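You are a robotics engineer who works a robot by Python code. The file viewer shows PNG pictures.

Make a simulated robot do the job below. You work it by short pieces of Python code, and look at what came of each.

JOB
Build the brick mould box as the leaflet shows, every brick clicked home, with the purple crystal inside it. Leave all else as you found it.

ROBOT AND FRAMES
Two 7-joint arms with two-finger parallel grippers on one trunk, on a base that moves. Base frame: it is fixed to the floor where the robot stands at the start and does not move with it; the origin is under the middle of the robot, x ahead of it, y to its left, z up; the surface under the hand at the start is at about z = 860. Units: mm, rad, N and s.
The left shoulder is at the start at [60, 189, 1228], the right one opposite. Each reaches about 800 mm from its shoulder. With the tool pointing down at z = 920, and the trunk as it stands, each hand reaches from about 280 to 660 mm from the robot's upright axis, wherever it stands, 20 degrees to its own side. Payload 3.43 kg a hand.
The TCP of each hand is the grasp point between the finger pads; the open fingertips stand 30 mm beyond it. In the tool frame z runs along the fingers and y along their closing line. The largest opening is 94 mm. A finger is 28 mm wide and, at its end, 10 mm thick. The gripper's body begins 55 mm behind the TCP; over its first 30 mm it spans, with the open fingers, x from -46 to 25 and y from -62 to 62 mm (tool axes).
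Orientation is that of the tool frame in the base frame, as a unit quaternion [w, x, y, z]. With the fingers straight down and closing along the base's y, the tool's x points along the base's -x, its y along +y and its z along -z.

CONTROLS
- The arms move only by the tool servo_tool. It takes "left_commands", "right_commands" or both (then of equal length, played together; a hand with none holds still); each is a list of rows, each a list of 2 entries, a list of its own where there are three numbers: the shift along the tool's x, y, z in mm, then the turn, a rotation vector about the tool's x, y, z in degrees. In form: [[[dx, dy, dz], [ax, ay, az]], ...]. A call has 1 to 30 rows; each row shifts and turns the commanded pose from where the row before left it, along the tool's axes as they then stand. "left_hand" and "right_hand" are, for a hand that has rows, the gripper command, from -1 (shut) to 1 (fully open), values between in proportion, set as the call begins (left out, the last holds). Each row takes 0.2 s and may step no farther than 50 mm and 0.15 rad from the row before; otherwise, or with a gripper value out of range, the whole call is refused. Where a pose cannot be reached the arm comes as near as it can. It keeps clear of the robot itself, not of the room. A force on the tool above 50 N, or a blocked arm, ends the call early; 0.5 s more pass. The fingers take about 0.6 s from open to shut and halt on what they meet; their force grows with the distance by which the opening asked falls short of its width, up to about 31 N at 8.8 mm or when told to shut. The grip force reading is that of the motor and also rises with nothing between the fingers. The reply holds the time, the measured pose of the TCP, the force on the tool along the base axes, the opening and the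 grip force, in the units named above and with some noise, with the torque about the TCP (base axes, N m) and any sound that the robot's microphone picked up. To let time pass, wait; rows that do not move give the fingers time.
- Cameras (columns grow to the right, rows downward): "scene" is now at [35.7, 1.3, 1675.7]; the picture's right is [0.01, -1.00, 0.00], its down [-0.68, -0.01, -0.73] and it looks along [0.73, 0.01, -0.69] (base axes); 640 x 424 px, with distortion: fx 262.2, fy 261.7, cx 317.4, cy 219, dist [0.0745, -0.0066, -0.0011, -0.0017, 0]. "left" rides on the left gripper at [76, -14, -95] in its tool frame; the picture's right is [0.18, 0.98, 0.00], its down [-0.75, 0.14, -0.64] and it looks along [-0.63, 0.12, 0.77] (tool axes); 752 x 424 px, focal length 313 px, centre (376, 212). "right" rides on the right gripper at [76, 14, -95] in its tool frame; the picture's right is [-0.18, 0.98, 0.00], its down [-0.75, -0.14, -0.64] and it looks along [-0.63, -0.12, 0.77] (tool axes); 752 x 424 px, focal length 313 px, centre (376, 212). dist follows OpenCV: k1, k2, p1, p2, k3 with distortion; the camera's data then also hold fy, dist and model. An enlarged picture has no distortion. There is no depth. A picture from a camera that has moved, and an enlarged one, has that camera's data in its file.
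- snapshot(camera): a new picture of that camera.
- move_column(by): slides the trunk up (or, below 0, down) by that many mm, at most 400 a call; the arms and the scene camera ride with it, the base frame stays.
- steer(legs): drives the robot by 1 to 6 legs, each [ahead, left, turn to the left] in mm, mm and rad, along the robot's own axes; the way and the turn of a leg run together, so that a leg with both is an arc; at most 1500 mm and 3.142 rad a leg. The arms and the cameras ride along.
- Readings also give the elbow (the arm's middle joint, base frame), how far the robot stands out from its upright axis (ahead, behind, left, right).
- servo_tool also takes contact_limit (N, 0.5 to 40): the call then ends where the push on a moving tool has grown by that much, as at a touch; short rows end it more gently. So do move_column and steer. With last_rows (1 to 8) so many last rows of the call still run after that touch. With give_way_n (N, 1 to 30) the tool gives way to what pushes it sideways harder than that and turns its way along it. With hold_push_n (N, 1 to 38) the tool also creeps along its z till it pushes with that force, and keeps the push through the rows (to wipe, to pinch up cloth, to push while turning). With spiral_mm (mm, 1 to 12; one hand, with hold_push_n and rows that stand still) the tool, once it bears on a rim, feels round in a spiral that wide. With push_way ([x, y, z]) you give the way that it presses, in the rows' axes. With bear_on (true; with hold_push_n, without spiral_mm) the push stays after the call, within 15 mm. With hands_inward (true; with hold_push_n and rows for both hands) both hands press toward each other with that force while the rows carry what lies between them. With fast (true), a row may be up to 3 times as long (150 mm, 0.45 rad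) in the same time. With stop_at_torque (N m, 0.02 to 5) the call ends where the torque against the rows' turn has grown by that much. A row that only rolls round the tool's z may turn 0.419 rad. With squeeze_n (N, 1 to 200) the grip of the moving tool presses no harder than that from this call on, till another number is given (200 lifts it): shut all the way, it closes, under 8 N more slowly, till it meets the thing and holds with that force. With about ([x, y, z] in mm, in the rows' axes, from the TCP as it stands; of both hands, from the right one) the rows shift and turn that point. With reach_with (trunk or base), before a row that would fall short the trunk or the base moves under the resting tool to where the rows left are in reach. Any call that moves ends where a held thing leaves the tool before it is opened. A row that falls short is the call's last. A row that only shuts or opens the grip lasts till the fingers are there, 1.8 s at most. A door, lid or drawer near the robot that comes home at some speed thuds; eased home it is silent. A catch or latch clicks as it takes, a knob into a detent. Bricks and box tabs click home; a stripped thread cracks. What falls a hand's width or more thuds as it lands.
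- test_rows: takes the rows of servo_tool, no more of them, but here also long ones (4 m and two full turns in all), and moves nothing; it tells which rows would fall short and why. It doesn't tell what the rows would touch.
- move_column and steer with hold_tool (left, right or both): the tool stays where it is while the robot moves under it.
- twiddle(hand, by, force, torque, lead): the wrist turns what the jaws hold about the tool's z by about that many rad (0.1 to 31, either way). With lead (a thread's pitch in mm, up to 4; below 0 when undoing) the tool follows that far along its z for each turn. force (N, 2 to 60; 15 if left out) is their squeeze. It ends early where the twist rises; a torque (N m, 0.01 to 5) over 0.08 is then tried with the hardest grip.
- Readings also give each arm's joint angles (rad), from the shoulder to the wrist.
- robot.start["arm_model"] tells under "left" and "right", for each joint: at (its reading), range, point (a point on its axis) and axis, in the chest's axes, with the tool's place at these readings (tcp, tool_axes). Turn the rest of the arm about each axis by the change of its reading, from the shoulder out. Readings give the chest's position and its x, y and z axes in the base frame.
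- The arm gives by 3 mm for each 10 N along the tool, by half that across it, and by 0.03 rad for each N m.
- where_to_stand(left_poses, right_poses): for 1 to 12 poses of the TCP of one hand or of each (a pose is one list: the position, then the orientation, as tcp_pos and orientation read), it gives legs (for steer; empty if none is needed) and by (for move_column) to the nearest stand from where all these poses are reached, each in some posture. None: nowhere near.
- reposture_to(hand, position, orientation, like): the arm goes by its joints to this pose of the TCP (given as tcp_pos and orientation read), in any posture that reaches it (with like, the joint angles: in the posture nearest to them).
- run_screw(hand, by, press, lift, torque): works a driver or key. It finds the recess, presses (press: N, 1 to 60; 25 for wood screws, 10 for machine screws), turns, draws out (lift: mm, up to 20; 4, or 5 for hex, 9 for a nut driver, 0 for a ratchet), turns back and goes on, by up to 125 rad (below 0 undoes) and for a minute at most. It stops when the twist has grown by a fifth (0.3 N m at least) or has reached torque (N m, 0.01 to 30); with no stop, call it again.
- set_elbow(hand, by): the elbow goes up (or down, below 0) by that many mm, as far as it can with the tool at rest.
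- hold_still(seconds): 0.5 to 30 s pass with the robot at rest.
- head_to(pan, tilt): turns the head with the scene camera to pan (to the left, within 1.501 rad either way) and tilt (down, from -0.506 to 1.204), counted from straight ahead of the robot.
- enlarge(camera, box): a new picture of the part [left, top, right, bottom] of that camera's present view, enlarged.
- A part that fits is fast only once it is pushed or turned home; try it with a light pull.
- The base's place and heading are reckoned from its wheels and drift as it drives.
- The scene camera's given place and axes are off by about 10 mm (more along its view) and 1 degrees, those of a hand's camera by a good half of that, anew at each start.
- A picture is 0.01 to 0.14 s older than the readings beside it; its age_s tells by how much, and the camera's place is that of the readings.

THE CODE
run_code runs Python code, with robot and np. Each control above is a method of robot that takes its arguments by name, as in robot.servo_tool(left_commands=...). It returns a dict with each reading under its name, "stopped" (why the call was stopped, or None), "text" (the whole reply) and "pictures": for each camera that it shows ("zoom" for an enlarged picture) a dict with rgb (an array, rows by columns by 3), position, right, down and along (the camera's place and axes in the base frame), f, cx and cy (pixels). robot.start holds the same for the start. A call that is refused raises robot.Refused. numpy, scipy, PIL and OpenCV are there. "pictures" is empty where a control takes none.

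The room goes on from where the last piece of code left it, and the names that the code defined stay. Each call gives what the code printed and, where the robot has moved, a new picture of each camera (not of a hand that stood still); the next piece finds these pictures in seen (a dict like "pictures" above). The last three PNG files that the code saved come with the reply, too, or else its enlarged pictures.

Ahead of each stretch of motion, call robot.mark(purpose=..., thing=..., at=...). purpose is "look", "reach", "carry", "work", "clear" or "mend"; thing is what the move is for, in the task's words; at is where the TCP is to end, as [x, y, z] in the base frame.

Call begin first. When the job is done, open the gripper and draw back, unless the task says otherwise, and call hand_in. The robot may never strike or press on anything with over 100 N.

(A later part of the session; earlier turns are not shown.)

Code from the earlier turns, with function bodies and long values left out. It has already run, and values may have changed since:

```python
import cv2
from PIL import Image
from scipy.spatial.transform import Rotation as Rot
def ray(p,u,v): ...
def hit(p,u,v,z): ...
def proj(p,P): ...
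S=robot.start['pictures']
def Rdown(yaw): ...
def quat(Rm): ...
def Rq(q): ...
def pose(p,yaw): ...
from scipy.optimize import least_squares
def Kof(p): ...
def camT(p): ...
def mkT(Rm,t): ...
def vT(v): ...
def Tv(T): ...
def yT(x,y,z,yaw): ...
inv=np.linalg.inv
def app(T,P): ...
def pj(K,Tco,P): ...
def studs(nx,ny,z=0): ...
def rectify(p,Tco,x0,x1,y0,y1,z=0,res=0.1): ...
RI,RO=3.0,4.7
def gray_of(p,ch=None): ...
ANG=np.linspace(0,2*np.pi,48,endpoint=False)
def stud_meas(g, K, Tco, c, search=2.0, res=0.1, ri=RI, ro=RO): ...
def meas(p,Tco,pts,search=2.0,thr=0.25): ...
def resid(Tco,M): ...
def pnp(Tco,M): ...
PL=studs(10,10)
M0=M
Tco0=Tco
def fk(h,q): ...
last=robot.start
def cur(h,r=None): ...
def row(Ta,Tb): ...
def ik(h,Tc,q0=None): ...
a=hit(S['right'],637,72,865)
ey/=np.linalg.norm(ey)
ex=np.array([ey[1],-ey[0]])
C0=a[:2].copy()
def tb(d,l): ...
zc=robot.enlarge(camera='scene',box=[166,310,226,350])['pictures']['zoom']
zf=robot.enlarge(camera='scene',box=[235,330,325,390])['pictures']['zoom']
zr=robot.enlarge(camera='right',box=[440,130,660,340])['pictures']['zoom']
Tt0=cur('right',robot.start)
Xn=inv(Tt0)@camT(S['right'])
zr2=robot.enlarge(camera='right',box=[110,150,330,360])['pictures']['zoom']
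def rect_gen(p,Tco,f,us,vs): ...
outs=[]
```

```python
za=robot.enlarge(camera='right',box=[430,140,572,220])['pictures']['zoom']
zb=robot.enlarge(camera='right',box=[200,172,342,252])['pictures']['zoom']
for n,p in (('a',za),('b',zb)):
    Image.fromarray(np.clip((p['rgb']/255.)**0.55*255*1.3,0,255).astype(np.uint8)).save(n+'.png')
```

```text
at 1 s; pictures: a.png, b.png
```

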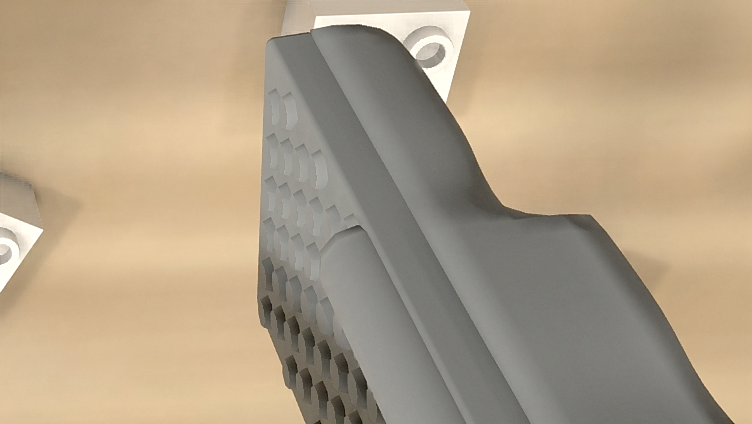

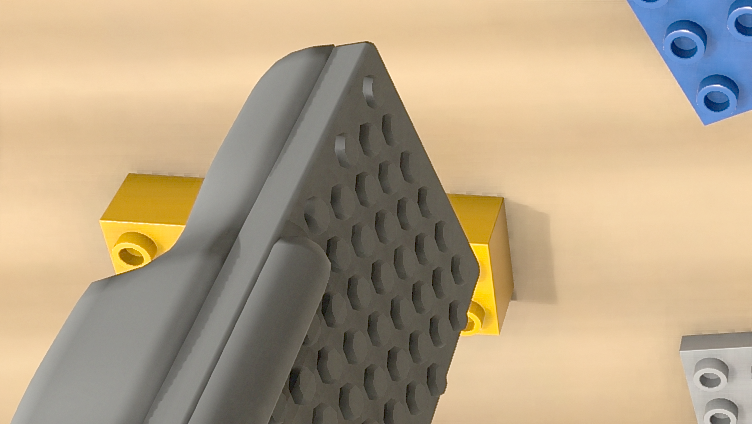

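```python
def nrm(p,u,v): return np.array([(u-p['cx'])/p['f'],(v-p['cy'])/p['f']])
def Xnom():
    r=np.array([-0.1824,0.9832,0]); al=np.array([-0.6314,-0.1171,0.7666]); d=np.cross(al,r)
    U,_,Vt=np.linalg.svd(np.stack([r,d,al],1)); return mkT(U@Vt,[76,14,-95])
Xn=Xnom(); print(Xn.round(4))
FO=np.array([nrm(za,267,37),nrm(za,259,323),nrm(zb,372,40),nrm(zb,480,273)])
def fres(X,w,zt=30,hw=46.95):
    P=np.array([[w,hw,zt],[-w,hw,zt],[w,-hw,zt],[-w,-hw,zt]]); c=app(inv(X),P)
    return ((c[:,:2]/c[:,2:3]-FO)*c[:,2:3]).ravel()
s=least_squares(lambda v:fres(mkT(Xn[:3,:3],Xn[:3,3]+v[:3]),v[3]),[0,0,0,14.]); print(s.x,s.fun.round(2))
s=least_squares(lambda v:np.r_[fres(mkT(Rot.from_rotvec(v[4:]).as_matrix()@Xn[:3,:3],Xn[:3,3]+v[:3]),v[3]),v[4:]*10],[0,0,0,14.,0,0,0]); print(s.x,s.fun.round(2))
```

```text
[[ -0.1824  -0.7537  -0.6314  76.    ]
 [  0.9832  -0.1398  -0.1171  14.    ]
 [ -0.      -0.6421   0.7666 -95.    ]
 [  0.       0.       0.       1.    ]]
[ 8.33990474  1.36690529  6.49692323 14.09078019] [-0.04 -0.21 -0.12 -1.05 -0.27  0.36  0.43  0.9 ]
[ 5.95067914e+00  4.21627718e+00  5.56574550e+00  1.39177925e+01
  2.27806361e-02  1.86082042e-02 -1.05474766e-03] [-0.    0.34  0.02 -0.31 -0.2  -0.27  0.18  0.24  0.23  0.19 -0.01]
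at 1 s; pictures: none, as the robot has not moved
```

```python
X=mkT(Rot.from_rotvec(s.x[4:]*0.5).as_matrix()@Xn[:3,:3],Xn[:3,3]+[7.1,2.8,6.0])
def recam(p,Tt,Xc=None):
    T=Tt@(X if Xc is None else Xc); q=dict(p); q.update(position=T[:3,3],right=T[:3,0],down=T[:3,1],along=T[:3,2]); return q
Tpl=Tt0@X@Tco0; print('plate',Tpl[:3,3],Rot.from_matrix(Tpl[:3,:3]).as_euler('xyz',degrees=True))
ZT=Tpl[2,3]-4.5-5
pr=recam(S['right'],Tt0); a=hit(pr,637,72,ZT); b=hit(pr,0,112,ZT)
ey=(a-b)[:2]; ey/=np.linalg.norm(ey); ex=np.array([ey[1],-ey[0]]); C0=a[:2].copy(); TY=np.degrees(np.arctan2(ex[1],ex[0])); print(C0,TY,C0@ex)
def leg_to(x,y,th,r=None):
    x0,y0,t0=(r or last)['robot x, y, heading']; d=Rot.from_euler('z',-t0).as_matrix()[:2,:2]@np.array([x-x0,y-y0]); t=th-t0
    V=np.eye(2) if abs(t)<1e-4 else np.array([[np.sin(t),-(1-np.cos(t))],[1-np.cos(t),np.sin(t)]])/t
    return [*map(float,np.linalg.solve(V,d)),float(t)]
p=tb(-310,-411); lg=leg_to(p[0],p[1],np.radians(TY+58)); print(p,lg)
robot.mark(purpose='reach',thing='bricks and base plate on the table',at=[float(tb(-6,-238)[0]),float(tb(-6,-238)[1]),1100])
last=robot.steer(legs=[lg]); print(last['text'])
```

```text
plate [ 611.61491663 -207.77411657  867.16969629] [-0.35870414  0.02220686 -5.27094375]
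[360.01144977  84.24860566] -6.688121687269742 347.74950562414057
[   4.25400976 -287.85036488] [-125.9891662459704, -269.4919824830089, 0.8945612219398156]
clock: 4.6
left_tcp_pos: [144.1, 143.3, 1040.1]
left_orientation: [-0.001, -0.414, 0.91, 0.0]
left_wrist_force: [0.6, -0.3, -0.7]
left_ft_torque: [-0.01, 0.04, 0.0]
left_width: 93.9
left_grip_force: 0.1
left_joint angles: [-0.026, 0.393, 0.379, 1.857, 0.0, 0.515, 0.026]
left_elbow: [34.2, 22.2, 1465.6]
right_tcp_pos: [331.2, -168.3, 1099.0]
right_orientation: [-0.001, -0.414, 0.91, 0.0]
right_wrist_force: [0.4, -0.1, 0.3]
right_ft_torque: [-0.02, 0.02, -0.01]
right_width: 93.9
right_grip_force: 0.0
right_joint angles: [-0.093, -0.086, 0.482, 2.206, 0.0, 0.541, 0.093]
right_elbow: [233.9, -307.3, 1518.8]
trunk travel left (down, up): [-800.0, 190.0]
robot x, y, heading: [4.6, -289.1, 0.856]
stands out: [466.0, 263.0, 258.0, 260.0]
chest position: [4.6, -290.3, 1226.9]
chest axes: [[0.6575, 0.7535, -0.001], [-0.7535, 0.6575, 0.0003], [0.0009, 0.0006, 1.0]]
head pan, tilt: [-0.648, 0.651]
at 5 s; pictures: scene, right, left
```

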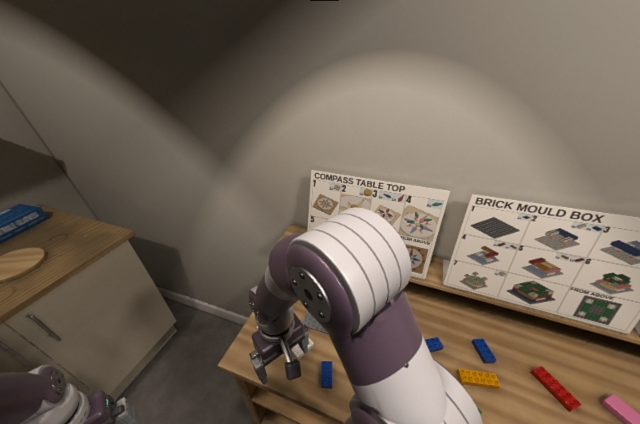

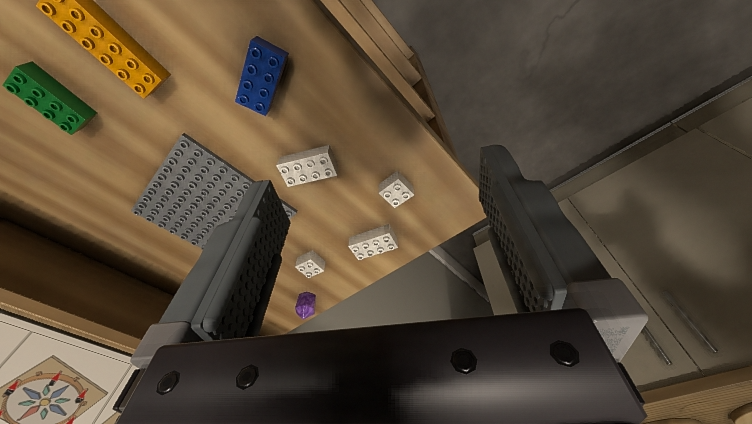

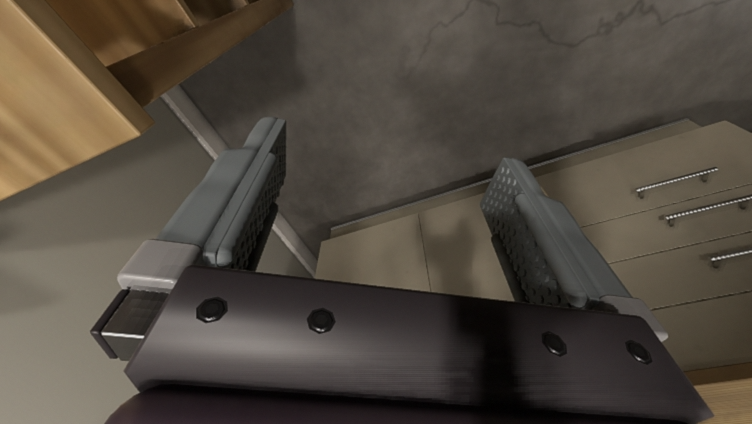

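```python
z1=robot.enlarge(camera='scene',box=[440,190,640,335])['pictures']['zoom']
z2=robot.enlarge(camera='scene',box=[450,235,580,315])['pictures']['zoom']
z3=robot.enlarge(camera='scene',box=[530,220,640,330])['pictures']['zoom']
```

```text
at 5 s; pictures: 101_zoom.png, 102_zoom.png, 103_zoom.png
```

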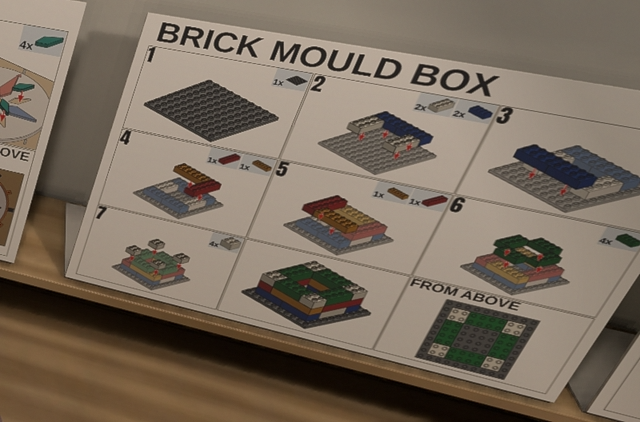

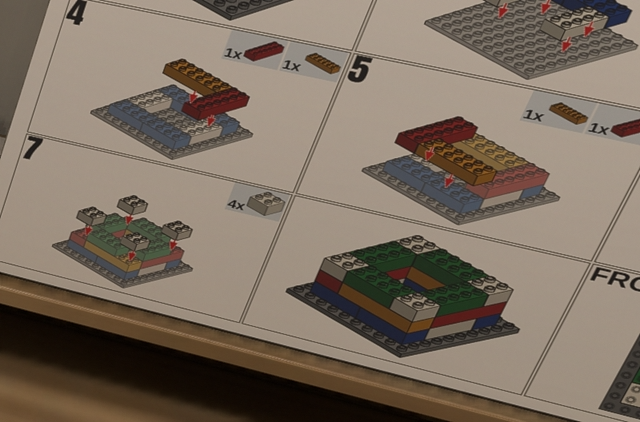

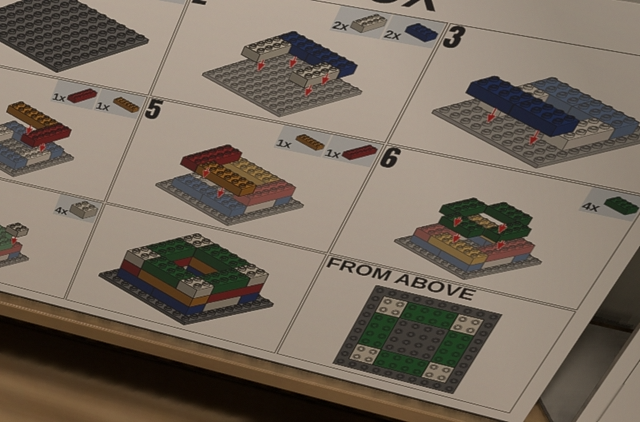

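```python
print('start',Tv(inv(Tt0)@camT(S['right']))[:3])
print('now',Tv(inv(cur('right'))@camT(seen['right']))[:3], seen['right']['position'])
for i in range(4):
    r=robot.enlarge(camera='right',box=[120,120,320,260]); p=r['pictures']['zoom']
    print([k for k in r if k!='pictures'] if i==0 else '',p['position'],p['right'],p['along'],p['f'],p['cx'],p['cy'],p['rgb'].shape)
r=robot.snapshot(camera='right'); print(r['text'],[k for k in r])
```

```text
start [ 77.2         12.61257459 -93.72541257]
now [ 77.33203731  13.87897082 -94.74787688] [ 270.1 -217.4 1193.9]
['stopped', 'text', '3.03 times; it has an f, cx and cy of its own'] [ 270.1 -217.4 1193.9] [-6.201e-01  7.845e-01  4.000e-04] [ 0.5023  0.3974 -0.7679] 947.2 848.5 278.6 (424, 752, 3)
 [ 270.1 -217.4 1193.9] [-6.201e-01  7.845e-01  4.000e-04] [ 0.5023  0.3974 -0.7679] 947.2 848.5 278.6 (424, 752, 3)
 [ 270.1 -217.4 1193.9] [-6.201e-01  7.845e-01  4.000e-04] [ 0.5023  0.3974 -0.7679] 947.2 848.5 278.6 (424, 752, 3)
 [ 270.1 -217.4 1193.9] [-6.201e-01  7.845e-01  4.000e-04] [ 0.5023  0.3974 -0.7679] 947.2 848.5 278.6 (424, 752, 3)
taken ['stopped', 'text', 'taken', 'pictures']
at 5 s; pictures: 105_zoom.png, 106_zoom.png, 107_zoom.png
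```

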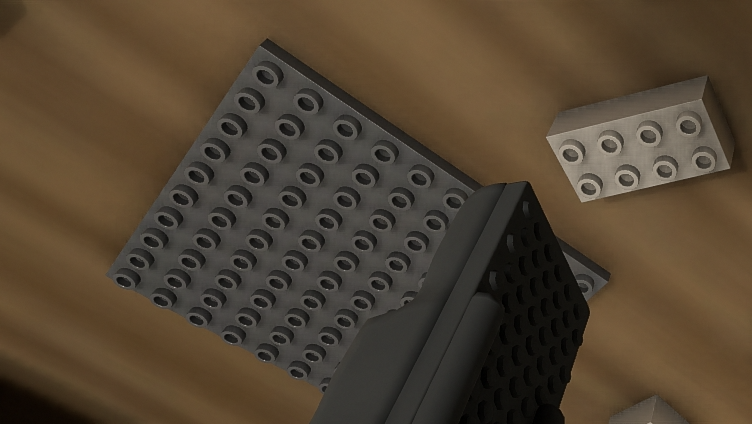

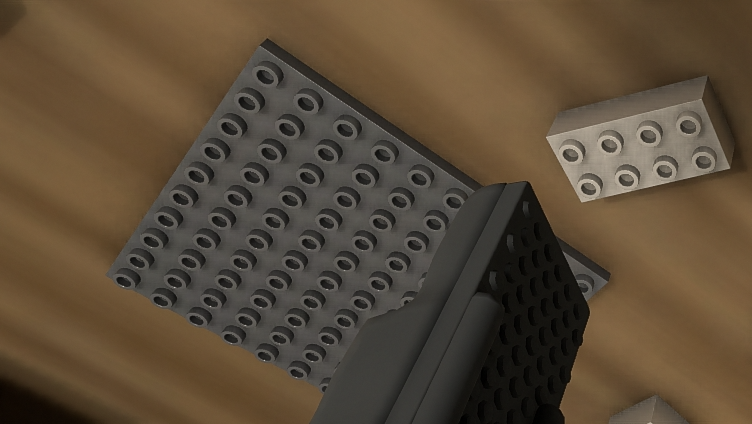

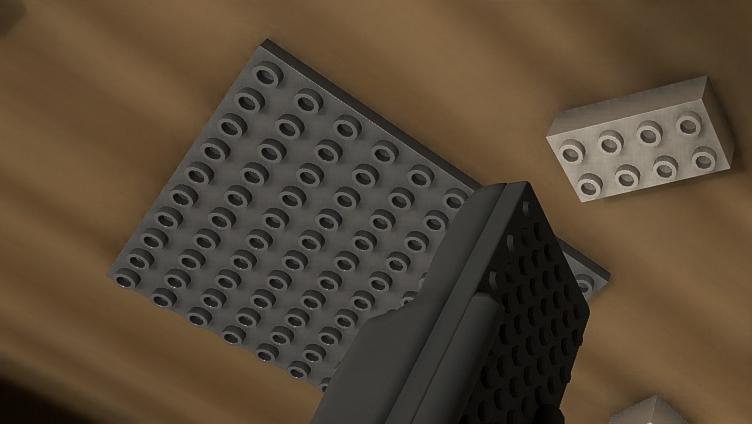

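```python
BH=19.2; SH=4.5
def snap():
    global P0
    P0=robot.snapshot(camera='right')['pictures']['right']; return P0
def toolT(p=None): return camT(p or snap())@inv(Xn)
def box_hit(o,P,T,lo,hi):
    Ti=inv(T); o2=app(Ti,o); d=app(Ti,P)-o2; d=np.where(np.abs(d)<1e-9,1e-9,d)
    t1=(np.array(lo)-o2)/d; t2=(np.array(hi)-o2)/d
    tn=np.minimum(t1,t2).max(-1); tf=np.maximum(t1,t2).min(-1)
    return (tn<tf)&(tn<0.995)&(tf>0)
def grip_boxes(Tt,w):
    h=w/2; B=[]
    for s in (1,-1):
        for (y0,y1,z0,z1) in ((h,h+10.5,5,30.5),(h-3.5,h+15.5,-45,7),(h-3.5,h+19,-60,-35)):
            B.append((Tt,[-14.5,min(s*y0,s*y1),z0],[14.5,max(s*y0,s*y1),z1]))
    return B
def brick_box(T,n): return (T,[-n*8,-16,-SH-BH],[n*8,16,-0.5])
def visible(Tt,Tw,pts,boxes):
    o=(Tt@X)[:3,3]; a=np.linspace(0,2*np.pi,8,endpoint=False); ring=np.stack([np.cos(a),np.sin(a),0*a],1)*RO*0.9
    P=app(Tw,pts[:,None,:]+ring[None]); ok=np.ones(len(pts),bool)
    for T,lo,hi in boxes: ok&=~box_hit(o,P,T,lo,hi).any(1)
    uv=pj(Kof(P0),inv(Tt@X),P); u=uv[...,0]; v=uv[...,1]
    ok&=((u>1)&(u<750)&(v>1)&(v<422)&(app(inv(Tt@X),P)[...,2]>10)).all(1)
    ok&=(v<345-(u-160)*0.082-2).all(1)|(u<125).all(1)|(u>650).all(1)
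    return ok
def zoom_on(Tco,pts,margin):
    c=np.concatenate([pts+[dx,dy,0] for dx in(-margin,margin) for dy in(-margin,margin)])
    uv=pj(Kof(P0),Tco,c); lo=uv.min(0); hi=uv.max(0); m=(lo+hi)/2
    w=min(max(hi[0]-lo[0],(hi[1]-lo[1])*752/424,130),752); h=w*424/752
    l=np.clip(m[0]-w/2,0,752-w); t=np.clip(m[1]-h/2,0,424-h)
    if w>700: return P0
    return robot.enlarge(camera='right',box=[int(l),int(t),int(l+w),int(t+h)])['pictures']['zoom']
def coarse(p,Tco,pts,rng,dyaw,res=0.25):
    lo=pts[:,:2].min(0); hi=pts[:,:2].max(0); ex_=rng+np.abs(pts[:,:2]).max()*np.radians(dyaw)*1.5+8
    xs=np.arange(lo[0]-ex_,hi[0]+ex_,res); ys=np.arange(lo[1]-ex_,hi[1]+ex_,res); Xg,Yg=np.meshgrid(xs,ys)
    uv=pj(Kof(p),Tco,np.stack([Xg,Yg,0*Xg],-1)).astype(np.float32)
    im=cv2.GaussianBlur(cv2.remap(gray_of(p),uv[...,0],uv[...,1],cv2.INTER_LINEAR,borderMode=cv2.BORDER_REPLICATE),(0,0),1.0)
    gx=cv2.Sobel(im,cv2.CV_32F,1,0)/8/res; gy=cv2.Sobel(im,cv2.CV_32F,0,1)/8/res; m=np.hypot(gx,gy)+1e-6; w=m/(m+0.15)
    n=int(5.5/res); a=np.arange(-n,n+1)*res; A,B=np.meshgrid(a,a); rr=np.hypot(A,B)+1e-6
    k=np.exp(-(rr-RI)**2/(2*0.25**2))/RI+np.exp(-(rr-RO)**2/(2*0.25**2))/RO; k/=k.sum()
    sc=cv2.filter2D(w*(gx*gx-gy*gy)/m**2,-1,k*(A*A-B*B)/rr**2)+cv2.filter2D(w*2*gx*gy/m**2,-1,k*2*A*B/rr**2)
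    sc=np.clip(sc,0,None)**2; sc=cv2.GaussianBlur(cv2.dilate(sc,np.ones((3,3))),(0,0),1.5); N=int(rng/res); best=(-1,)
    for yw in np.arange(-dyaw,dyaw+0.01,0.5 if len(pts)>12 else 1.0):
        q=app(yT(0,0,0,yw),pts); acc=0
        for c in q:
            i=int(round((c[0]-xs[0])/res)); j=int(round((c[1]-ys[0])/res)); acc=acc+sc[j-N:j+N+1,i-N:i+N+1]
        j,i=np.unravel_index(acc.argmax(),acc.shape)
        if acc[j,i]>best[0]: best=(acc[j,i],(i-N)*res,(j-N)*res,yw)
    return Tco@yT(best[1],best[2],0,best[3])
def fitM(Tco,M,dof):
    idx={3:[0,1,5],4:[0,1,2,5],6:[0,1,2,3,4,5]}[dof]
    def full(v): w=np.zeros(6); w[idx]=v; return w
    s=least_squares(lambda v:resid(Tco@vT(full(v)),M),np.zeros(dof),loss='soft_l1',f_scale=0.08,x_scale=np.array([1,1,1,.01,.01,.01])[idx])
    return Tco@vT(full(s.x)),np.hypot(*s.fun.reshape(-1,2).T)
OBS=[]; DBG=[]; STAND=1; WIDTH=94
def locate(name,Tw,pts,rng=10,dyaw=8,dof=4,boxes=(),rec=True,show=False):
    Tt=toolT(P0); Tc=Tt@X; bx=grip_boxes(Tt,WIDTH)+list(boxes)
    vis=visible(Tt,Tw,pts,bx)
    if vis.sum()<2: print(name,'not visible'); return None
    Tco=inv(Tc)@Tw; p=zoom_on(Tco,pts[vis],6+rng)
    if rng>0: Tco=coarse(p,Tco,pts[vis],rng,dyaw)
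    for it,sr in enumerate((2.0,1.0)):
        vis=visible(Tt,Tc@Tco,pts,bx); M=meas(p,Tco,pts[vis],sr,0.2)
        if len(M)<2: print(name,'no studs'); return None
        d=dof if len(M)>=4 else min(dof,3)
        Tco,e=fitM(Tco,M,d); good=e<max(0.3,3*np.median(e))
        if (~good).any() and good.sum()>=3: M=M[good]; Tco,e=fitM(Tco,M,d if len(M)>=4 else 3)
    T=Tc@Tco; eu=Rot.from_matrix(T[:3,:3]).as_euler('xyz',degrees=True)
    print(f"{name}: n={len(M)}/{vis.sum()} rms={np.sqrt(np.mean(e**2)):.3f} sc={M[:,5].mean():.2f} pos={T[:3,3].round(2)} eul={eu.round(2)}")
    if rec: OBS.append(dict(name=name,stand=STAND,Tt=Tt,M=M,T=T))
    im=p['rgb'].copy()
    for c in pts[vis]:
        uv=pj(Kof(p),Tco,c+RO*np.stack([np.cos(ANG),np.sin(ANG),0*ANG],1)); cv2.polylines(im,[(uv*16).astype(np.int32)],True,(255,0,255),1,cv2.LINE_AA,4)
    DBG.append(im); del DBG[:-12]
    locate.M=M
    return T
def sheet(n,fn='a.png'):
    ims=[cv2.resize(i,(564,318),interpolation=cv2.INTER_AREA) for i in DBG[-n:]]
    if len(ims)%2: ims.append(np.zeros_like(ims[0]))
    Image.fromarray(np.vstack([np.hstack(ims[i:i+2]) for i in range(0,len(ims),2)])).save(fn)
def yaw_of(T): return float(np.degrees(np.arctan2(T[1,0],T[0,0])))
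def flat(T,z=None): return yT(T[0,3],T[1,3],T[2,3] if z is None else z,yaw_of(T))
def guess(p,uv1,uv2,z):
    a=hit(p,*uv1,z); b=hit(p,*uv2,z); m=(a+b)/2
    return yT(m[0],m[1],z,np.degrees(np.arctan2(b[1]-a[1],b[0]-a[0])))
snap(); Tt0=camT(S['right'])@inv(Xn); Tpl=Tt0@X@Tco0; print(Tpl[:3,3])
OBS.append(dict(name='plate',stand=0,Tt=Tt0,M=M0,T=Tpl))
Tpl=locate('plate',flat(Tpl),PL,rng=14,dyaw=3,dof=6)
ZB=Tpl[2,3]+14.2
pr=recam(P0,toolT(P0))
B={}; NB=dict(blue=4,w24=4,w22=2,or_=6,red=6,gr=4)
def nb(n): return 6 if n[:2] in('or','re') else 2 if n[:3]=='w22' else 4
for n,a_,b_ in (('blue1',(260,49),(251,104)),('w24b',(286,176),(324,167)),('w24a',(356,252),(391,241)),('or1',(54,3),(145,87)),('gr2',(14,81),(69,122)),('w22b',(393,190),(402,199)),('w22a',(304,266),(315,272))):
    B[n]=locate(n,guess(pr,a_,b_,ZB),studs(nb(n),2),rng=7,dyaw=12 if nb(n)>2 else 30)
sheet(8)
```

```text
[ 610.41127987 -208.50749875  865.78151472]
plate: n=43/44 rms=0.027 sc=0.58 pos=[ 616.06 -213.98  866.83] eul=[-0.25 -0.09 -7.21]
blue1: n=8/8 rms=0.018 sc=0.64 pos=[ 409.65 -254.64  880.18] eul=[-0.    0.   10.05]
w24b: n=8/8 rms=0.020 sc=0.59 pos=[ 468.54 -166.61  879.86] eul=[  0.     0.   143.61]
w24a: n=8/8 rms=0.033 sc=0.58 pos=[520.71 -27.52 879.38] eul=[  0.     0.   153.24]
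or1: n=11/11 rms=0.047 sc=0.61 pos=[ 468.95 -378.71  880.69] eul=[ 0.    0.   73.38]
gr2: n=8/8 rms=0.039 sc=0.64 pos=[ 565.05 -415.08  881.2 ] eul=[ 0.    0.   72.43]
w22b: n=4/4 rms=0.011 sc=0.57 pos=[429.01 -62.65 879.39] eul=[ 0.    0.   80.17]
w22a: n=4/4 rms=0.033 sc=0.59 pos=[619.62 -73.63 879.43] eul=[ 0.    0.   71.39]
at 5 s; pictures: a.png
```

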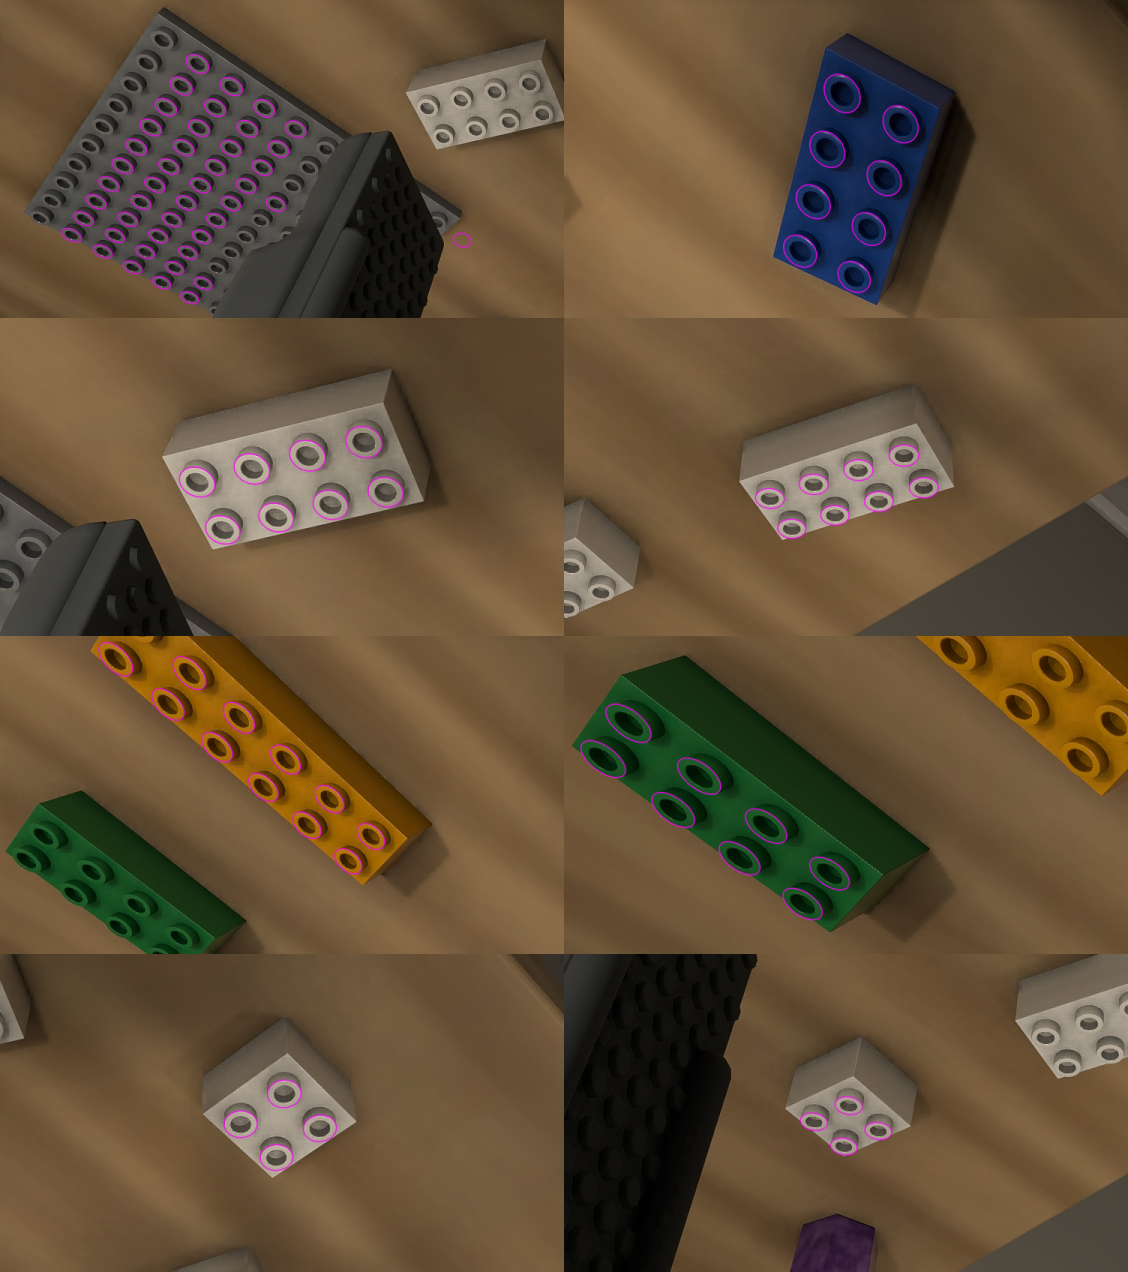

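```python
OBS[:]=[o for o in OBS if not(o['name']=='plate' and o['stand']==1)]
Tpl_s0=Tt0@X@Tco0
Tpl=locate('plate',flat(Tpl)@yT(0,-16,0,0),PL,rng=3,dyaw=1,dof=6)
def wrap(a): return (a+180)%360-180
def tyaw(T): return wrap(np.degrees(np.arctan2(T[1,0],T[0,0]))+180)
def TT(x,y,z,yaw): return mkT(Rdown(yaw),[x,y,z])
def hv(w): return float(np.clip(2*w/94-1,-1,1))
def make_rows(Ta,wps,vl=42,va=8.0,rad=30,Tend=None,nmin=2):
    # wps: list of (x,y,z,yaw) with yaw unwrapped; rounded corners, eased speed
    y0=tyaw(Ta); y0+=360*round((YAW-y0)/360)
    Pn=np.array([[*Ta[:3,3],y0]]+[list(w) for w in wps],float); D=[Pn[0]]
    for i in range(1,len(Pn)-1):
        la=np.linalg.norm((Pn[i]-Pn[i-1])[:3])+1e-9; lb=np.linalg.norm((Pn[i+1]-Pn[i])[:3])+1e-9
        a=Pn[i]+(Pn[i-1]-Pn[i])*min(0.5,rad/la); b=Pn[i]+(Pn[i+1]-Pn[i])*min(0.5,rad/lb)
        for t in np.linspace(0,1,15): D.append((1-t)**2*a+2*t*(1-t)*Pn[i]+t*t*b)
    D.append(Pn[-1]); D=np.array(D); d=np.diff(D,axis=0)
    s=np.r_[0,np.cumsum(np.maximum(np.linalg.norm(d[:,:3],axis=1)/vl,np.abs(d[:,3])/va)+1e-9)]
    for N in range(nmin,60):
        w=np.minimum(1,np.minimum(np.arange(1,N+1),np.arange(N,0,-1))/2.2)
        if w.sum()>=s[-1]: break
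    u=np.cumsum(w)/w.sum()*s[-1]; Q=np.stack([np.interp(u,s,D[:,k]) for k in range(4)],1)
    e0=Rot.from_matrix(Ta[:3,:3]@Rdown(y0).T).as_rotvec(); e1=np.zeros(3) if Tend is None else Rot.from_matrix(Tend[:3,:3]@Rdown(Pn[-1,3]).T).as_rotvec()
    Ts=[Ta]+[mkT(Rot.from_rotvec(e0+(e1-e0)*f).as_matrix()@Rdown(q[3]),q[:3]) for q,f in zip(Q,u/s[-1])]
    return [row(a,b) for a,b in zip(Ts[:-1],Ts[1:])]
def brief(r):
    snd=[l for l in r['text'].split('\n') if not any(l.startswith(k) for k in('left_','right_tcp','right_orient','right_wrist_force:','right_ft','right_width','right_grip','right_joint','right_elbow','trunk travel','robot x','stands out','chest','head pan','clock'))]
    print(f"t={r['clock']} pos={r['right_tcp_pos']} F={r['right_wrist_force']} M={r['right_ft_torque']} w={r['right_width']} g={r['right_grip_force']} stop={r['stopped']} | "+' | '.join(snd))
def servo(rows,w=None,**kw):
    global last,WIDTH
    if w is not None: kw['right_hand']=hv(w)
    last=robot.servo_tool(right_commands=rows,**kw); WIDTH=last['right_width']; brief(last); snap(); return last
def go(wps,w=None,Tend=None,test=True,tail=0,vl=42,va=8.0,rad=30,nmin=2,**kw):
    global YAW
    rows=make_rows(toolT(),wps,vl,va,rad,Tend,nmin)+[[[0,0,0],[0,0,0]]]*tail
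    if test:
        t=robot.test_rows(right_commands=rows[:30])['text']
        if 'short' in t and 'no row' not in t.lower(): print('TEST:',t); raise RuntimeError('out of reach')
    YAW=wps[-1][3]
    if len(rows)>30: servo(rows[:30],w,**kw); return servo(rows[30:],**kw)
    return servo(rows,w,**kw)
YAW=tyaw(toolT()); GZ=13.8
print(robot.test_rows(right_commands=[[[0,0,1],[0,0,0]]])['text'])
b=B['blue1']; ZB=880.1
robot.mark(purpose='reach',thing='blue 2x4 brick',at=[float(b[0,3]),float(b[1,3]),ZB+GZ])
rows=make_rows(toolT(),[(b[0,3],b[1,3],ZB+GZ+80,yaw_of(b)),(b[0,3],b[1,3],ZB+GZ+45,yaw_of(b))]); print(len(rows)); print(robot.test_rows(right_commands=rows)['text'])
```

```text
plate: n=53/53 rms=0.023 sc=0.59 pos=[ 614.05 -229.86  866.9 ] eul=[-0.25 -0.09 -7.21]
every row is in reach
7
every row is in reach
at 5 s; pictures: scene, 118_zoom.png
```

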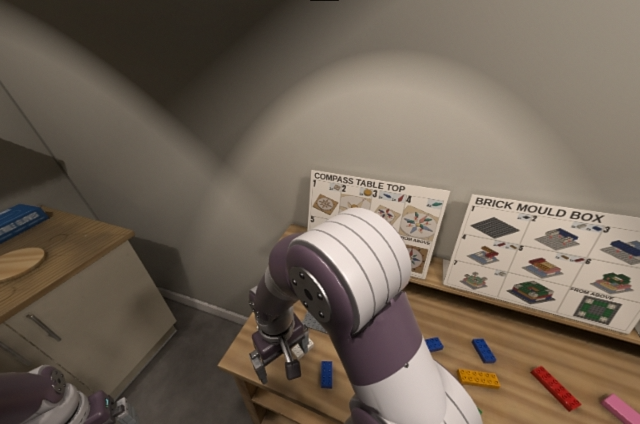

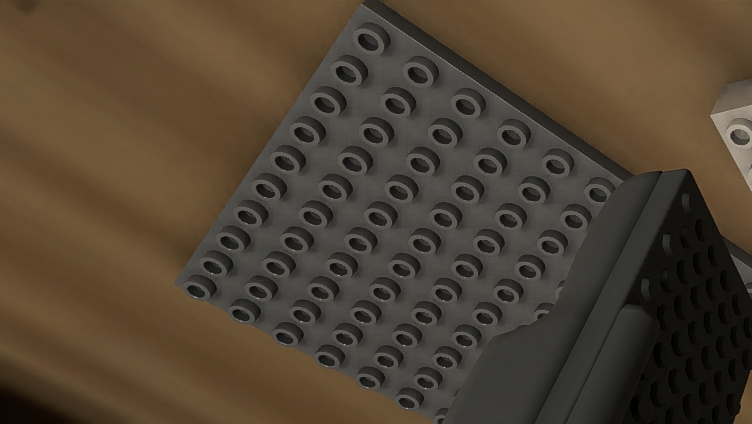

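```python
go([(b[0,3],b[1,3],ZB+GZ+80,yaw_of(b)),(b[0,3],b[1,3],ZB+GZ+45,yaw_of(b))],w=56)
print(Tv(inv(TT(b[0,3],b[1,3],ZB+GZ+45,yaw_of(b)))@toolT()).round(4))
B['blue1']=locate('blue1',B['blue1'],studs(4,2),rng=6,dyaw=3)
locate('plate',Tpl,PL,rng=5,dyaw=1,dof=6)
locate('w24b',B['w24b'],studs(4,2),rng=6,dyaw=3)
locate('or1',B['or1'],studs(6,2),rng=6,dyaw=3)
sheet(4)
```

```text
t=7.1 pos=[410.5, -253.3, 941.8] F=[0.3, -0.7, 0.4] M=[0.0, 0.01, 0.0] w=56.1 g=0.1 stop=None | right joints allow a turn about the tool's z of: [5.411, -6.109]
[ 2.5390e-01  1.8053e+00 -2.8223e+00 -5.0000e-04  9.0000e-04 -2.4000e-03]
blue1: n=8/8 rms=0.035 sc=0.66 pos=[ 409.53 -253.37  881.33] eul=[-0.    0.   10.06]
plate: n=27/27 rms=0.015 sc=0.60 pos=[ 613.47 -228.46  867.78] eul=[-0.33  0.13 -7.17]
w24b: n=3/3 rms=0.033 sc=0.62 pos=[ 469.07 -164.81  879.86] eul=[  0.     0.   143.43]
or1: n=10/10 rms=0.067 sc=0.59 pos=[ 468.51 -377.17  882.26] eul=[ 0.    0.   73.57]
at 7 s; pictures: scene, right, a.png
```

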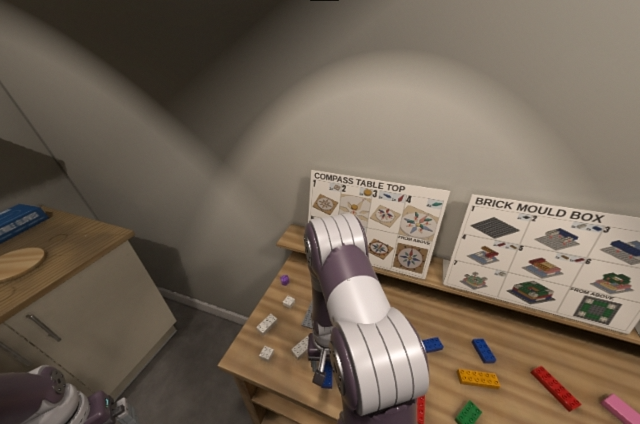

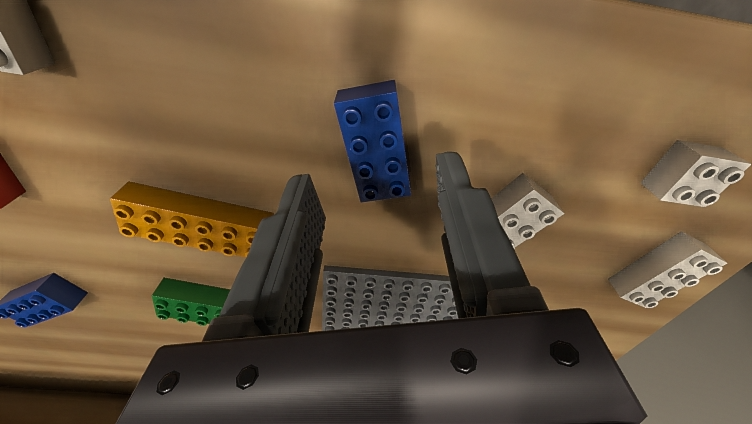

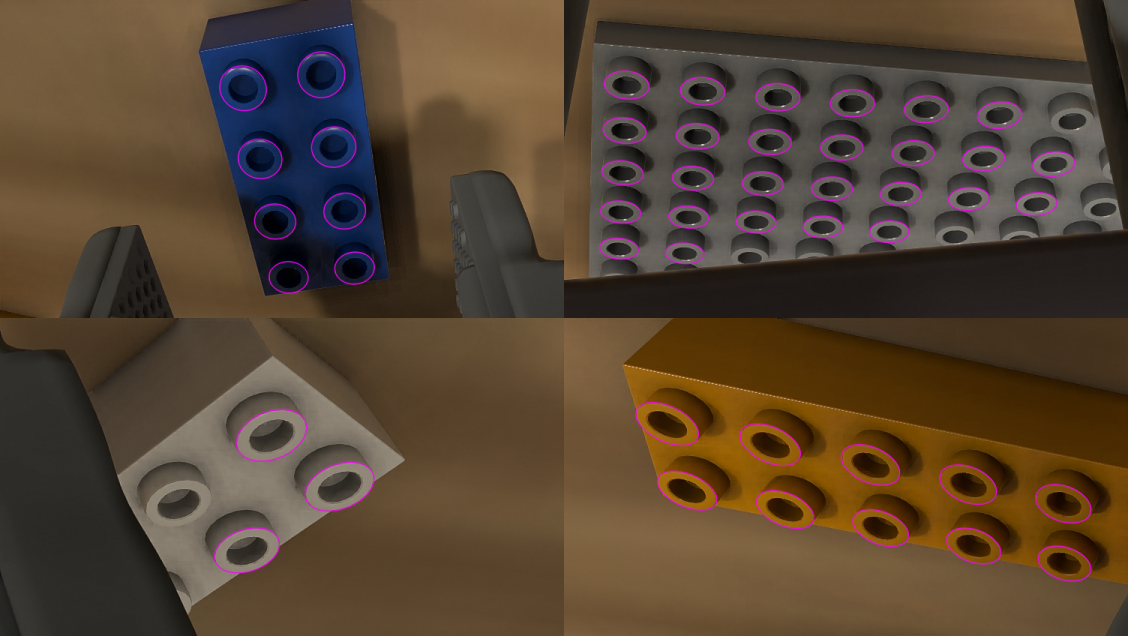

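```python
za2=robot.enlarge(camera='right',box=[390,145,550,235])['pictures']['zoom']
zb2=robot.enlarge(camera='right',box=[230,165,390,255])['pictures']['zoom']
for n,p,sg in (('a',za2,1),('b',zb2,-1)):
    print(pj(Kof(p),inv(X),np.array([[14,sg*28.05,30],[-14,sg*28.05,30]])))
    Image.fromarray(np.clip((p['rgb']/255.)**0.55*255*1.3,0,255).astype(np.uint8)).save(n+'.png')
print(last['text'])
```

```text
[[211.2411502   42.83940814]
 [228.73109524 281.53295208]]
[[372.36689978  40.0451326 ]
 [454.44677889 258.0089268 ]]
clock: 7.1
left_tcp_pos: [144.1, 143.4, 1040.1]
left_orientation: [-0.001, -0.414, 0.91, 0.0]
left_wrist_force: [-0.1, -0.4, 0.0]
left_ft_torque: [-0.01, -0.02, -0.01]
left_width: 93.9
left_grip_force: 0.1
left_joint angles: [-0.026, 0.391, 0.379, 1.859, 0.0, 0.513, 0.026]
left_elbow: [29.8, 21.8, 1463.4]
right_tcp_pos: [410.5, -253.3, 941.8]
right_orientation: [0.0, -0.089, 0.996, 0.001]
right_wrist_force: [0.3, -0.7, 0.4]
right_ft_torque: [0.0, 0.01, 0.0]
right_width: 56.1
right_grip_force: 0.1
right_joint angles: [0.374, 0.33, 0.792, 1.988, 0.056, 0.03, 0.244]
right_elbow: [372.7, -274.5, 1415.7]
right joints allow a turn about the tool's z of: [5.411, -6.109]
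trunk travel left (down, up): [-800.0, 190.0]
robot x, y, heading: [4.5, -289.0, 0.856]
stands out: [466.0, 263.0, 258.0, 335.0]
chest position: [4.8, -290.1, 1226.9]
chest axes: [[0.6575, 0.7534, -0.0013], [-0.7534, 0.6575, 0.0003], [0.0011, 0.0008, 1.0]]
head pan, tilt: [-0.648, 0.651]
at 7 s; pictures: a.png, b.png
```

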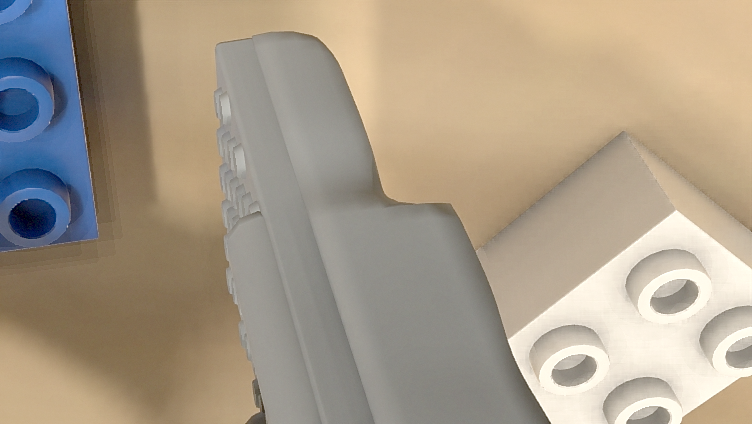

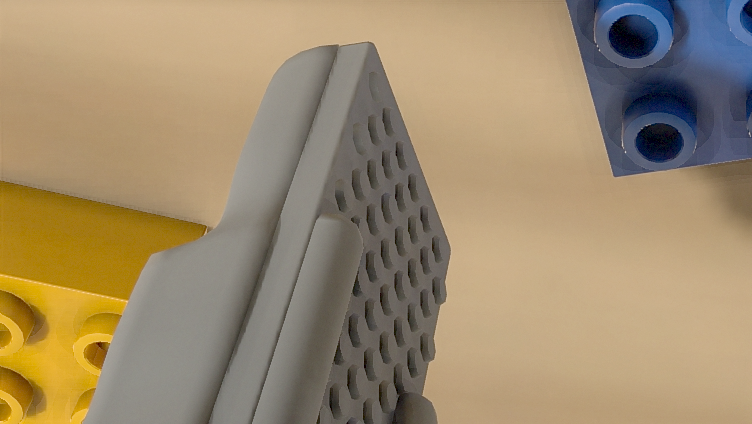

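```python
FO2=np.array([nrm(za2,216,42),nrm(zb2,373,41),nrm(zb2,452,254)])
def bundle(obs,X0,verbose=True):
    views=[]; 
    for o in obs:
        k=[i for i,v in enumerate(views) if np.allclose(v,o['Tt'],atol=1e-6)]
        if not k: views.append(o['Tt']); k=[len(views)-1]
        o['v']=k[0]
    keys=sorted({(o['name'],o['stand']) for o in obs}); init={}
    for o in obs: init[(o['name'],o['stand'])]=flat(o['T'])
    nv=len(views); nk=len(keys)
    def unpack(x):
        Xc=mkT(Rot.from_rotvec(x[3:6]*1e-3).as_matrix()@X0[:3,:3],X0[:3,3]+x[:3])
        V=[views[i]@vT(x[10+6*i:16+6*i]*[1,1,1,1e-3,1e-3,1e-3]) for i in range(nv)]
        O={}
        for j,k in enumerate(keys):
            v=x[10+6*nv+3*j:13+6*nv+3*j]; T=init[k]@yT(v[0],v[1],0,v[2]); T[2,3]=x[8] if k[0]=='plate' else x[9]; O[k]=T
        return Xc,V,O
    def f(x):
        Xc,V,O=unpack(x); R=[]
        for o in obs: R.append(resid(inv(V[o['v']]@Xc)@O[(o['name'],o['stand'])],o['M'])/0.05)
        w,d=x[6],x[7]; R.append(fres(Xc,w,30,46.95+d)/0.3)
        c=app(inv(Xc),np.array([[w,28.05+d,30],[w,-28.05-d,30],[-w,-28.05-d,30]])); R.append(((c[:,:2]/c[:,2:3]-FO2)*c[:,2:3]).ravel()/0.3)
        R.append((x[10:10+6*nv].reshape(-1,6)/[.7,.7,.7,1.5,1.5,1.5]).ravel()); R.append([(w-14)/0.5,d/1.0])
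        return np.concatenate(R)
    x0=np.zeros(10+6*nv+3*nk); x0[6]=14; x0[8]=867; x0[9]=880.5
    s=least_squares(f,x0,loss='soft_l1',f_scale=2,max_nfev=30)
    Xc,V,O=unpack(s.x)
    if verbose:
        print('X',Xc[:3,3].round(2),'rot vs nominal',Rot.from_matrix(Xc[:3,:3]@Xn[:3,:3].T).as_rotvec(degrees=True).round(3),'w,d',s.x[6:8].round(2),'z',s.x[8:10].round(2),'rms',np.sqrt(np.mean(s.fun**2)).round(2))
        print(s.x[10:10+6*nv].reshape(-1,6).round(2))
    return Xc,O,s.x
X,O,xx=bundle(OBS,X)
B['blue1']=locate('blue1',B['blue1'],studs(4,2),rng=3,dyaw=1,rec=False)
```

```text
X [ 83.86  15.6  -89.48] rot vs nominal [ 0.418  0.394 -0.473] w,d [13.97  0.23] z [867.44 880.36] rms 0.4
[[-0.   -0.   -0.9  -0.07  1.4   0.  ]
 [ 0.17  0.4  -0.29  0.72 -0.27 -0.17]
 [-0.39 -0.19  1.56 -0.92 -1.16  0.28]]
blue1: n=8/8 rms=0.026 sc=0.67 pos=[ 409.14 -253.34  882.14] eul=[-0.    0.   10.49]
at 7 s; pictures: 136_zoom.png
```

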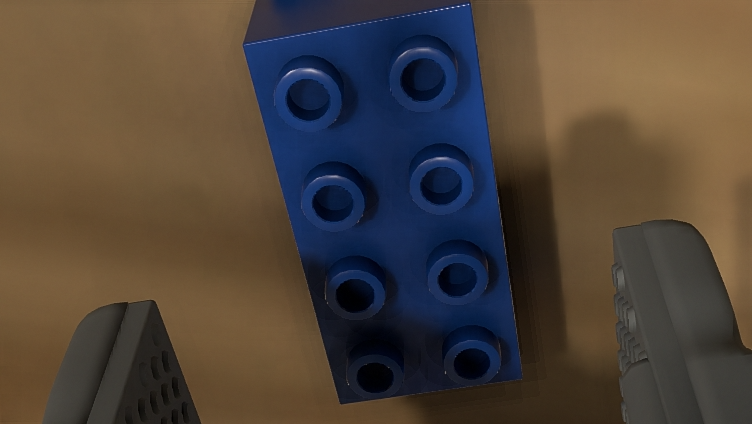

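```python
def near_yaw(y,ref,per=180): return y+per*round((ref-y)/per)
Z0=[[0,0,0],[0,0,0]]
b=B['blue1']
go([(b[0,3],b[1,3],b[2,3]+GZ,near_yaw(yaw_of(b),YAW))],vl=25)
b2=locate('blue1',b,studs(4,2),rng=3,dyaw=1); print('in tool',Tv(inv(toolT(P0))@b2).round(3))
servo([Z0],w=0)
b3=locate('held',b2,studs(4,2),rng=3,dyaw=2,dof=6,rec=False); print('in tool',Tv(inv(toolT(P0))@b3).round(3))
sheet(2)
```

```text
t=8.4 pos=[409.4, -254.3, 895.1] F=[0.5, 0.0, -0.2] M=[0.02, -0.04, 0.04] w=56.1 g=0.2 stop=None | right joints allow a turn about the tool's z of: [5.585, -6.109]
blue1: n=8/8 rms=0.030 sc=0.65 pos=[ 409.5  -253.51  881.98] eul=[-0.    0.   10.44]
in tool [-6.5000e-01  1.7140e+00  1.3607e+01  1.0000e-02  3.1420e+00  1.0000e-03]
t=9.5 pos=[409.2, -254.3, 893.9] F=[0.0, 0.0, -0.6] M=[0.0, -0.01, 0.01] w=30.9 g=31.4 stop=None | right_mean force: [0.07, 0.33, -0.06] | right joints allow a turn about the tool's z of: [5.585, -6.109]
held: n=5/5 rms=0.017 sc=0.66 pos=[ 410.03 -254.75  881.11] eul=[-0.04 -0.12 10.5 ]
in tool [-8.7900e-01 -2.4000e-01  1.3306e+01  1.1000e-02  3.1370e+00  0.0000e+00]
at 10 s; pictures: scene, right, a.png
```

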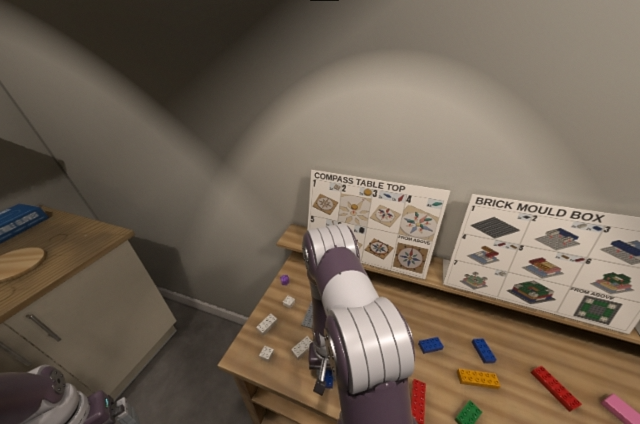

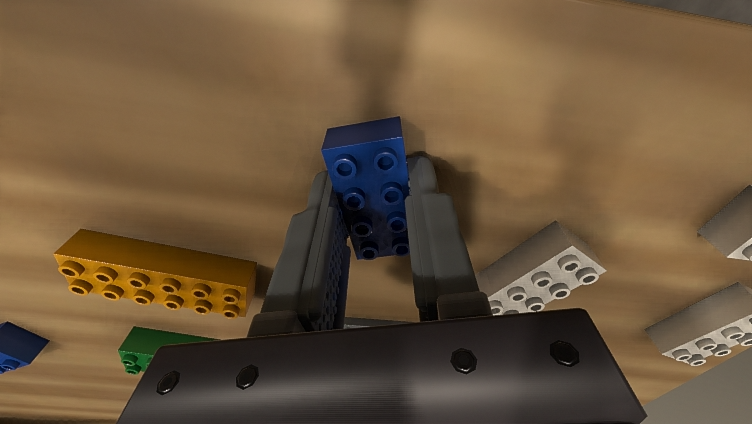

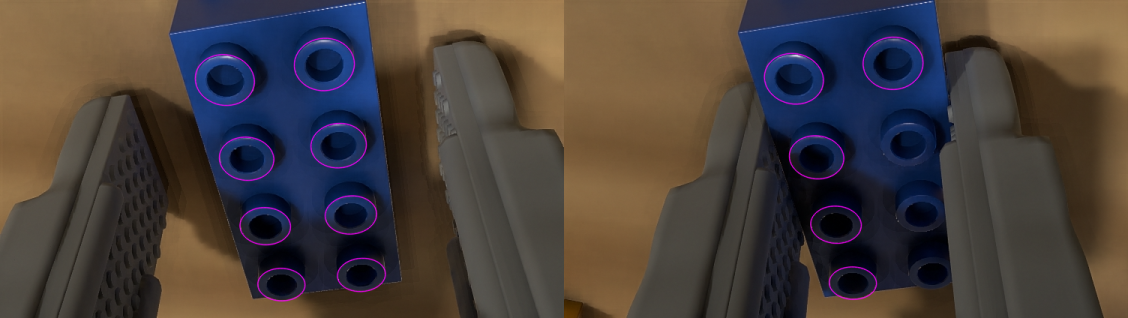

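```python
Tpl=O[('plate',1)]; print(Tpl[:3,3],yaw_of(Tpl))
H=inv(toolT(P0))@b3
PLACED=[]  # (name, n, x, y, layer, yaw) in the plate frame
def slotT(x,y,layer,yaw): return yT(x,y,BH*layer,yaw)
def tool_for(Tb): return Tb@inv(H)
def wp(T,ref=None): return (T[0,3],T[1,3],T[2,3],near_yaw(tyaw(T),YAW if ref is None else ref,360))
def free_studs(n_extra=None):
    top={}
    for c in PL: top[(round(c[0]),round(c[1]))]=0
    for (nm,n,x,y,l,yw) in PLACED:
        for c in app(slotT(x,y,l,yw),studs(n,2)): k=(round(c[0]),round(c[1])); top[k]=max(top[k],l)
    return np.array([[k[0],k[1],BH*l] for k,l in top.items()],float)
def placed_boxes(Tp): return [brick_box(Tp@slotT(x,y,l,yw),n) for (nm,n,x,y,l,yw) in PLACED]
def see_plate(held_n=None,rng=4,dyaw=1,dof=6,rec=True,Tb=None):
    global Tpl
    bx=placed_boxes(Tpl)
    if held_n: 
        T,lo,hi=brick_box(toolT(P0)@H if Tb is None else Tb,held_n); bx.append((T,np.array(lo)-1,np.array(hi)+1.5))
    pts=free_studs(); Tc=toolT(P0)@X
    pts=pts[np.linalg.norm(app(Tpl,pts)-Tc[:3,3],axis=1)<see_plate.maxd]
    T=locate('plate',Tpl,pts,rng=rng,dyaw=dyaw,dof=dof,boxes=bx,rec=rec)
    return T
see_plate.maxd=500
def see_held(n,rng=1.5,dof=6):
    global H
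    Tt=toolT(P0); T=locate('held',Tt@H,studs(n,2),rng=rng,dyaw=1,dof=dof,rec=False)
    return T
def err(Tp,Tb,slot):
    E=inv(Tp@slotT(*slot))@Tb; D=inv(Tp)@Tb
    print('  brick in plate frame: dx,dy,dz',(D[:3,3]-slotT(*slot)[:3,3]).round(2),'tilt/yaw (brick axes)',Rot.from_matrix(E[:3,:3]).as_rotvec(degrees=True).round(2)); return E
slot=(48,32,1,90); n=4
Tg=tool_for(Tpl@yT(0,0,15,0)@slotT(*slot)); Ts=toolT()
robot.mark(purpose='carry',thing='blue 2x4 brick',at=[float(v) for v in tool_for(Tpl@slotT(*slot))[:3,3]])
e=wp(Tg); print(e)
go([(Ts[0,3],Ts[1,3],Ts[2,3]+55,YAW),(e[0],e[1],e[2]+30,e[3]),e],Tend=Tg,tail=1)
Tb=see_held(n); Tp=see_plate(n); err(Tp,Tb,slot); print(Tv(inv(toolT(P0))@Tb).round(3)); sheet(2)
```

```text
[ 613.65430732 -226.92710877  867.43665542] -6.759634522312804
(np.float64(664.7489781553921), np.float64(-201.58014877846875), np.float64(914.9470914112023), np.float64(82.83923793214933))
t=12.5 pos=[665.7, -200.8, 916.4] F=[-0.4, 0.6, 0.1] M=[0.02, -0.01, 0.01] w=30.9 g=31.1 stop=None | right joints allow a turn about the tool's z of: [4.014, -1.92]
held: n=5/5 rms=0.025 sc=0.59 pos=[ 665.69 -200.58  903.62] eul=[-6.400e-01  6.000e-02  8.338e+01]
plate: n=46/46 rms=0.021 sc=0.63 pos=[ 613.75 -227.27  868.82] eul=[-0.04 -0.05 -6.75]
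  brick in plate frame: dx,dy,dz [ 0.48  0.59 15.58] tilt/yaw (brick axes) [-0.59  0.02  0.13]
[-7.1700e-01 -1.1600e-01  1.3261e+01  7.0000e-03  3.1400e+00  9.0000e-03]
at 12 s; pictures: scene, right, a.png
```

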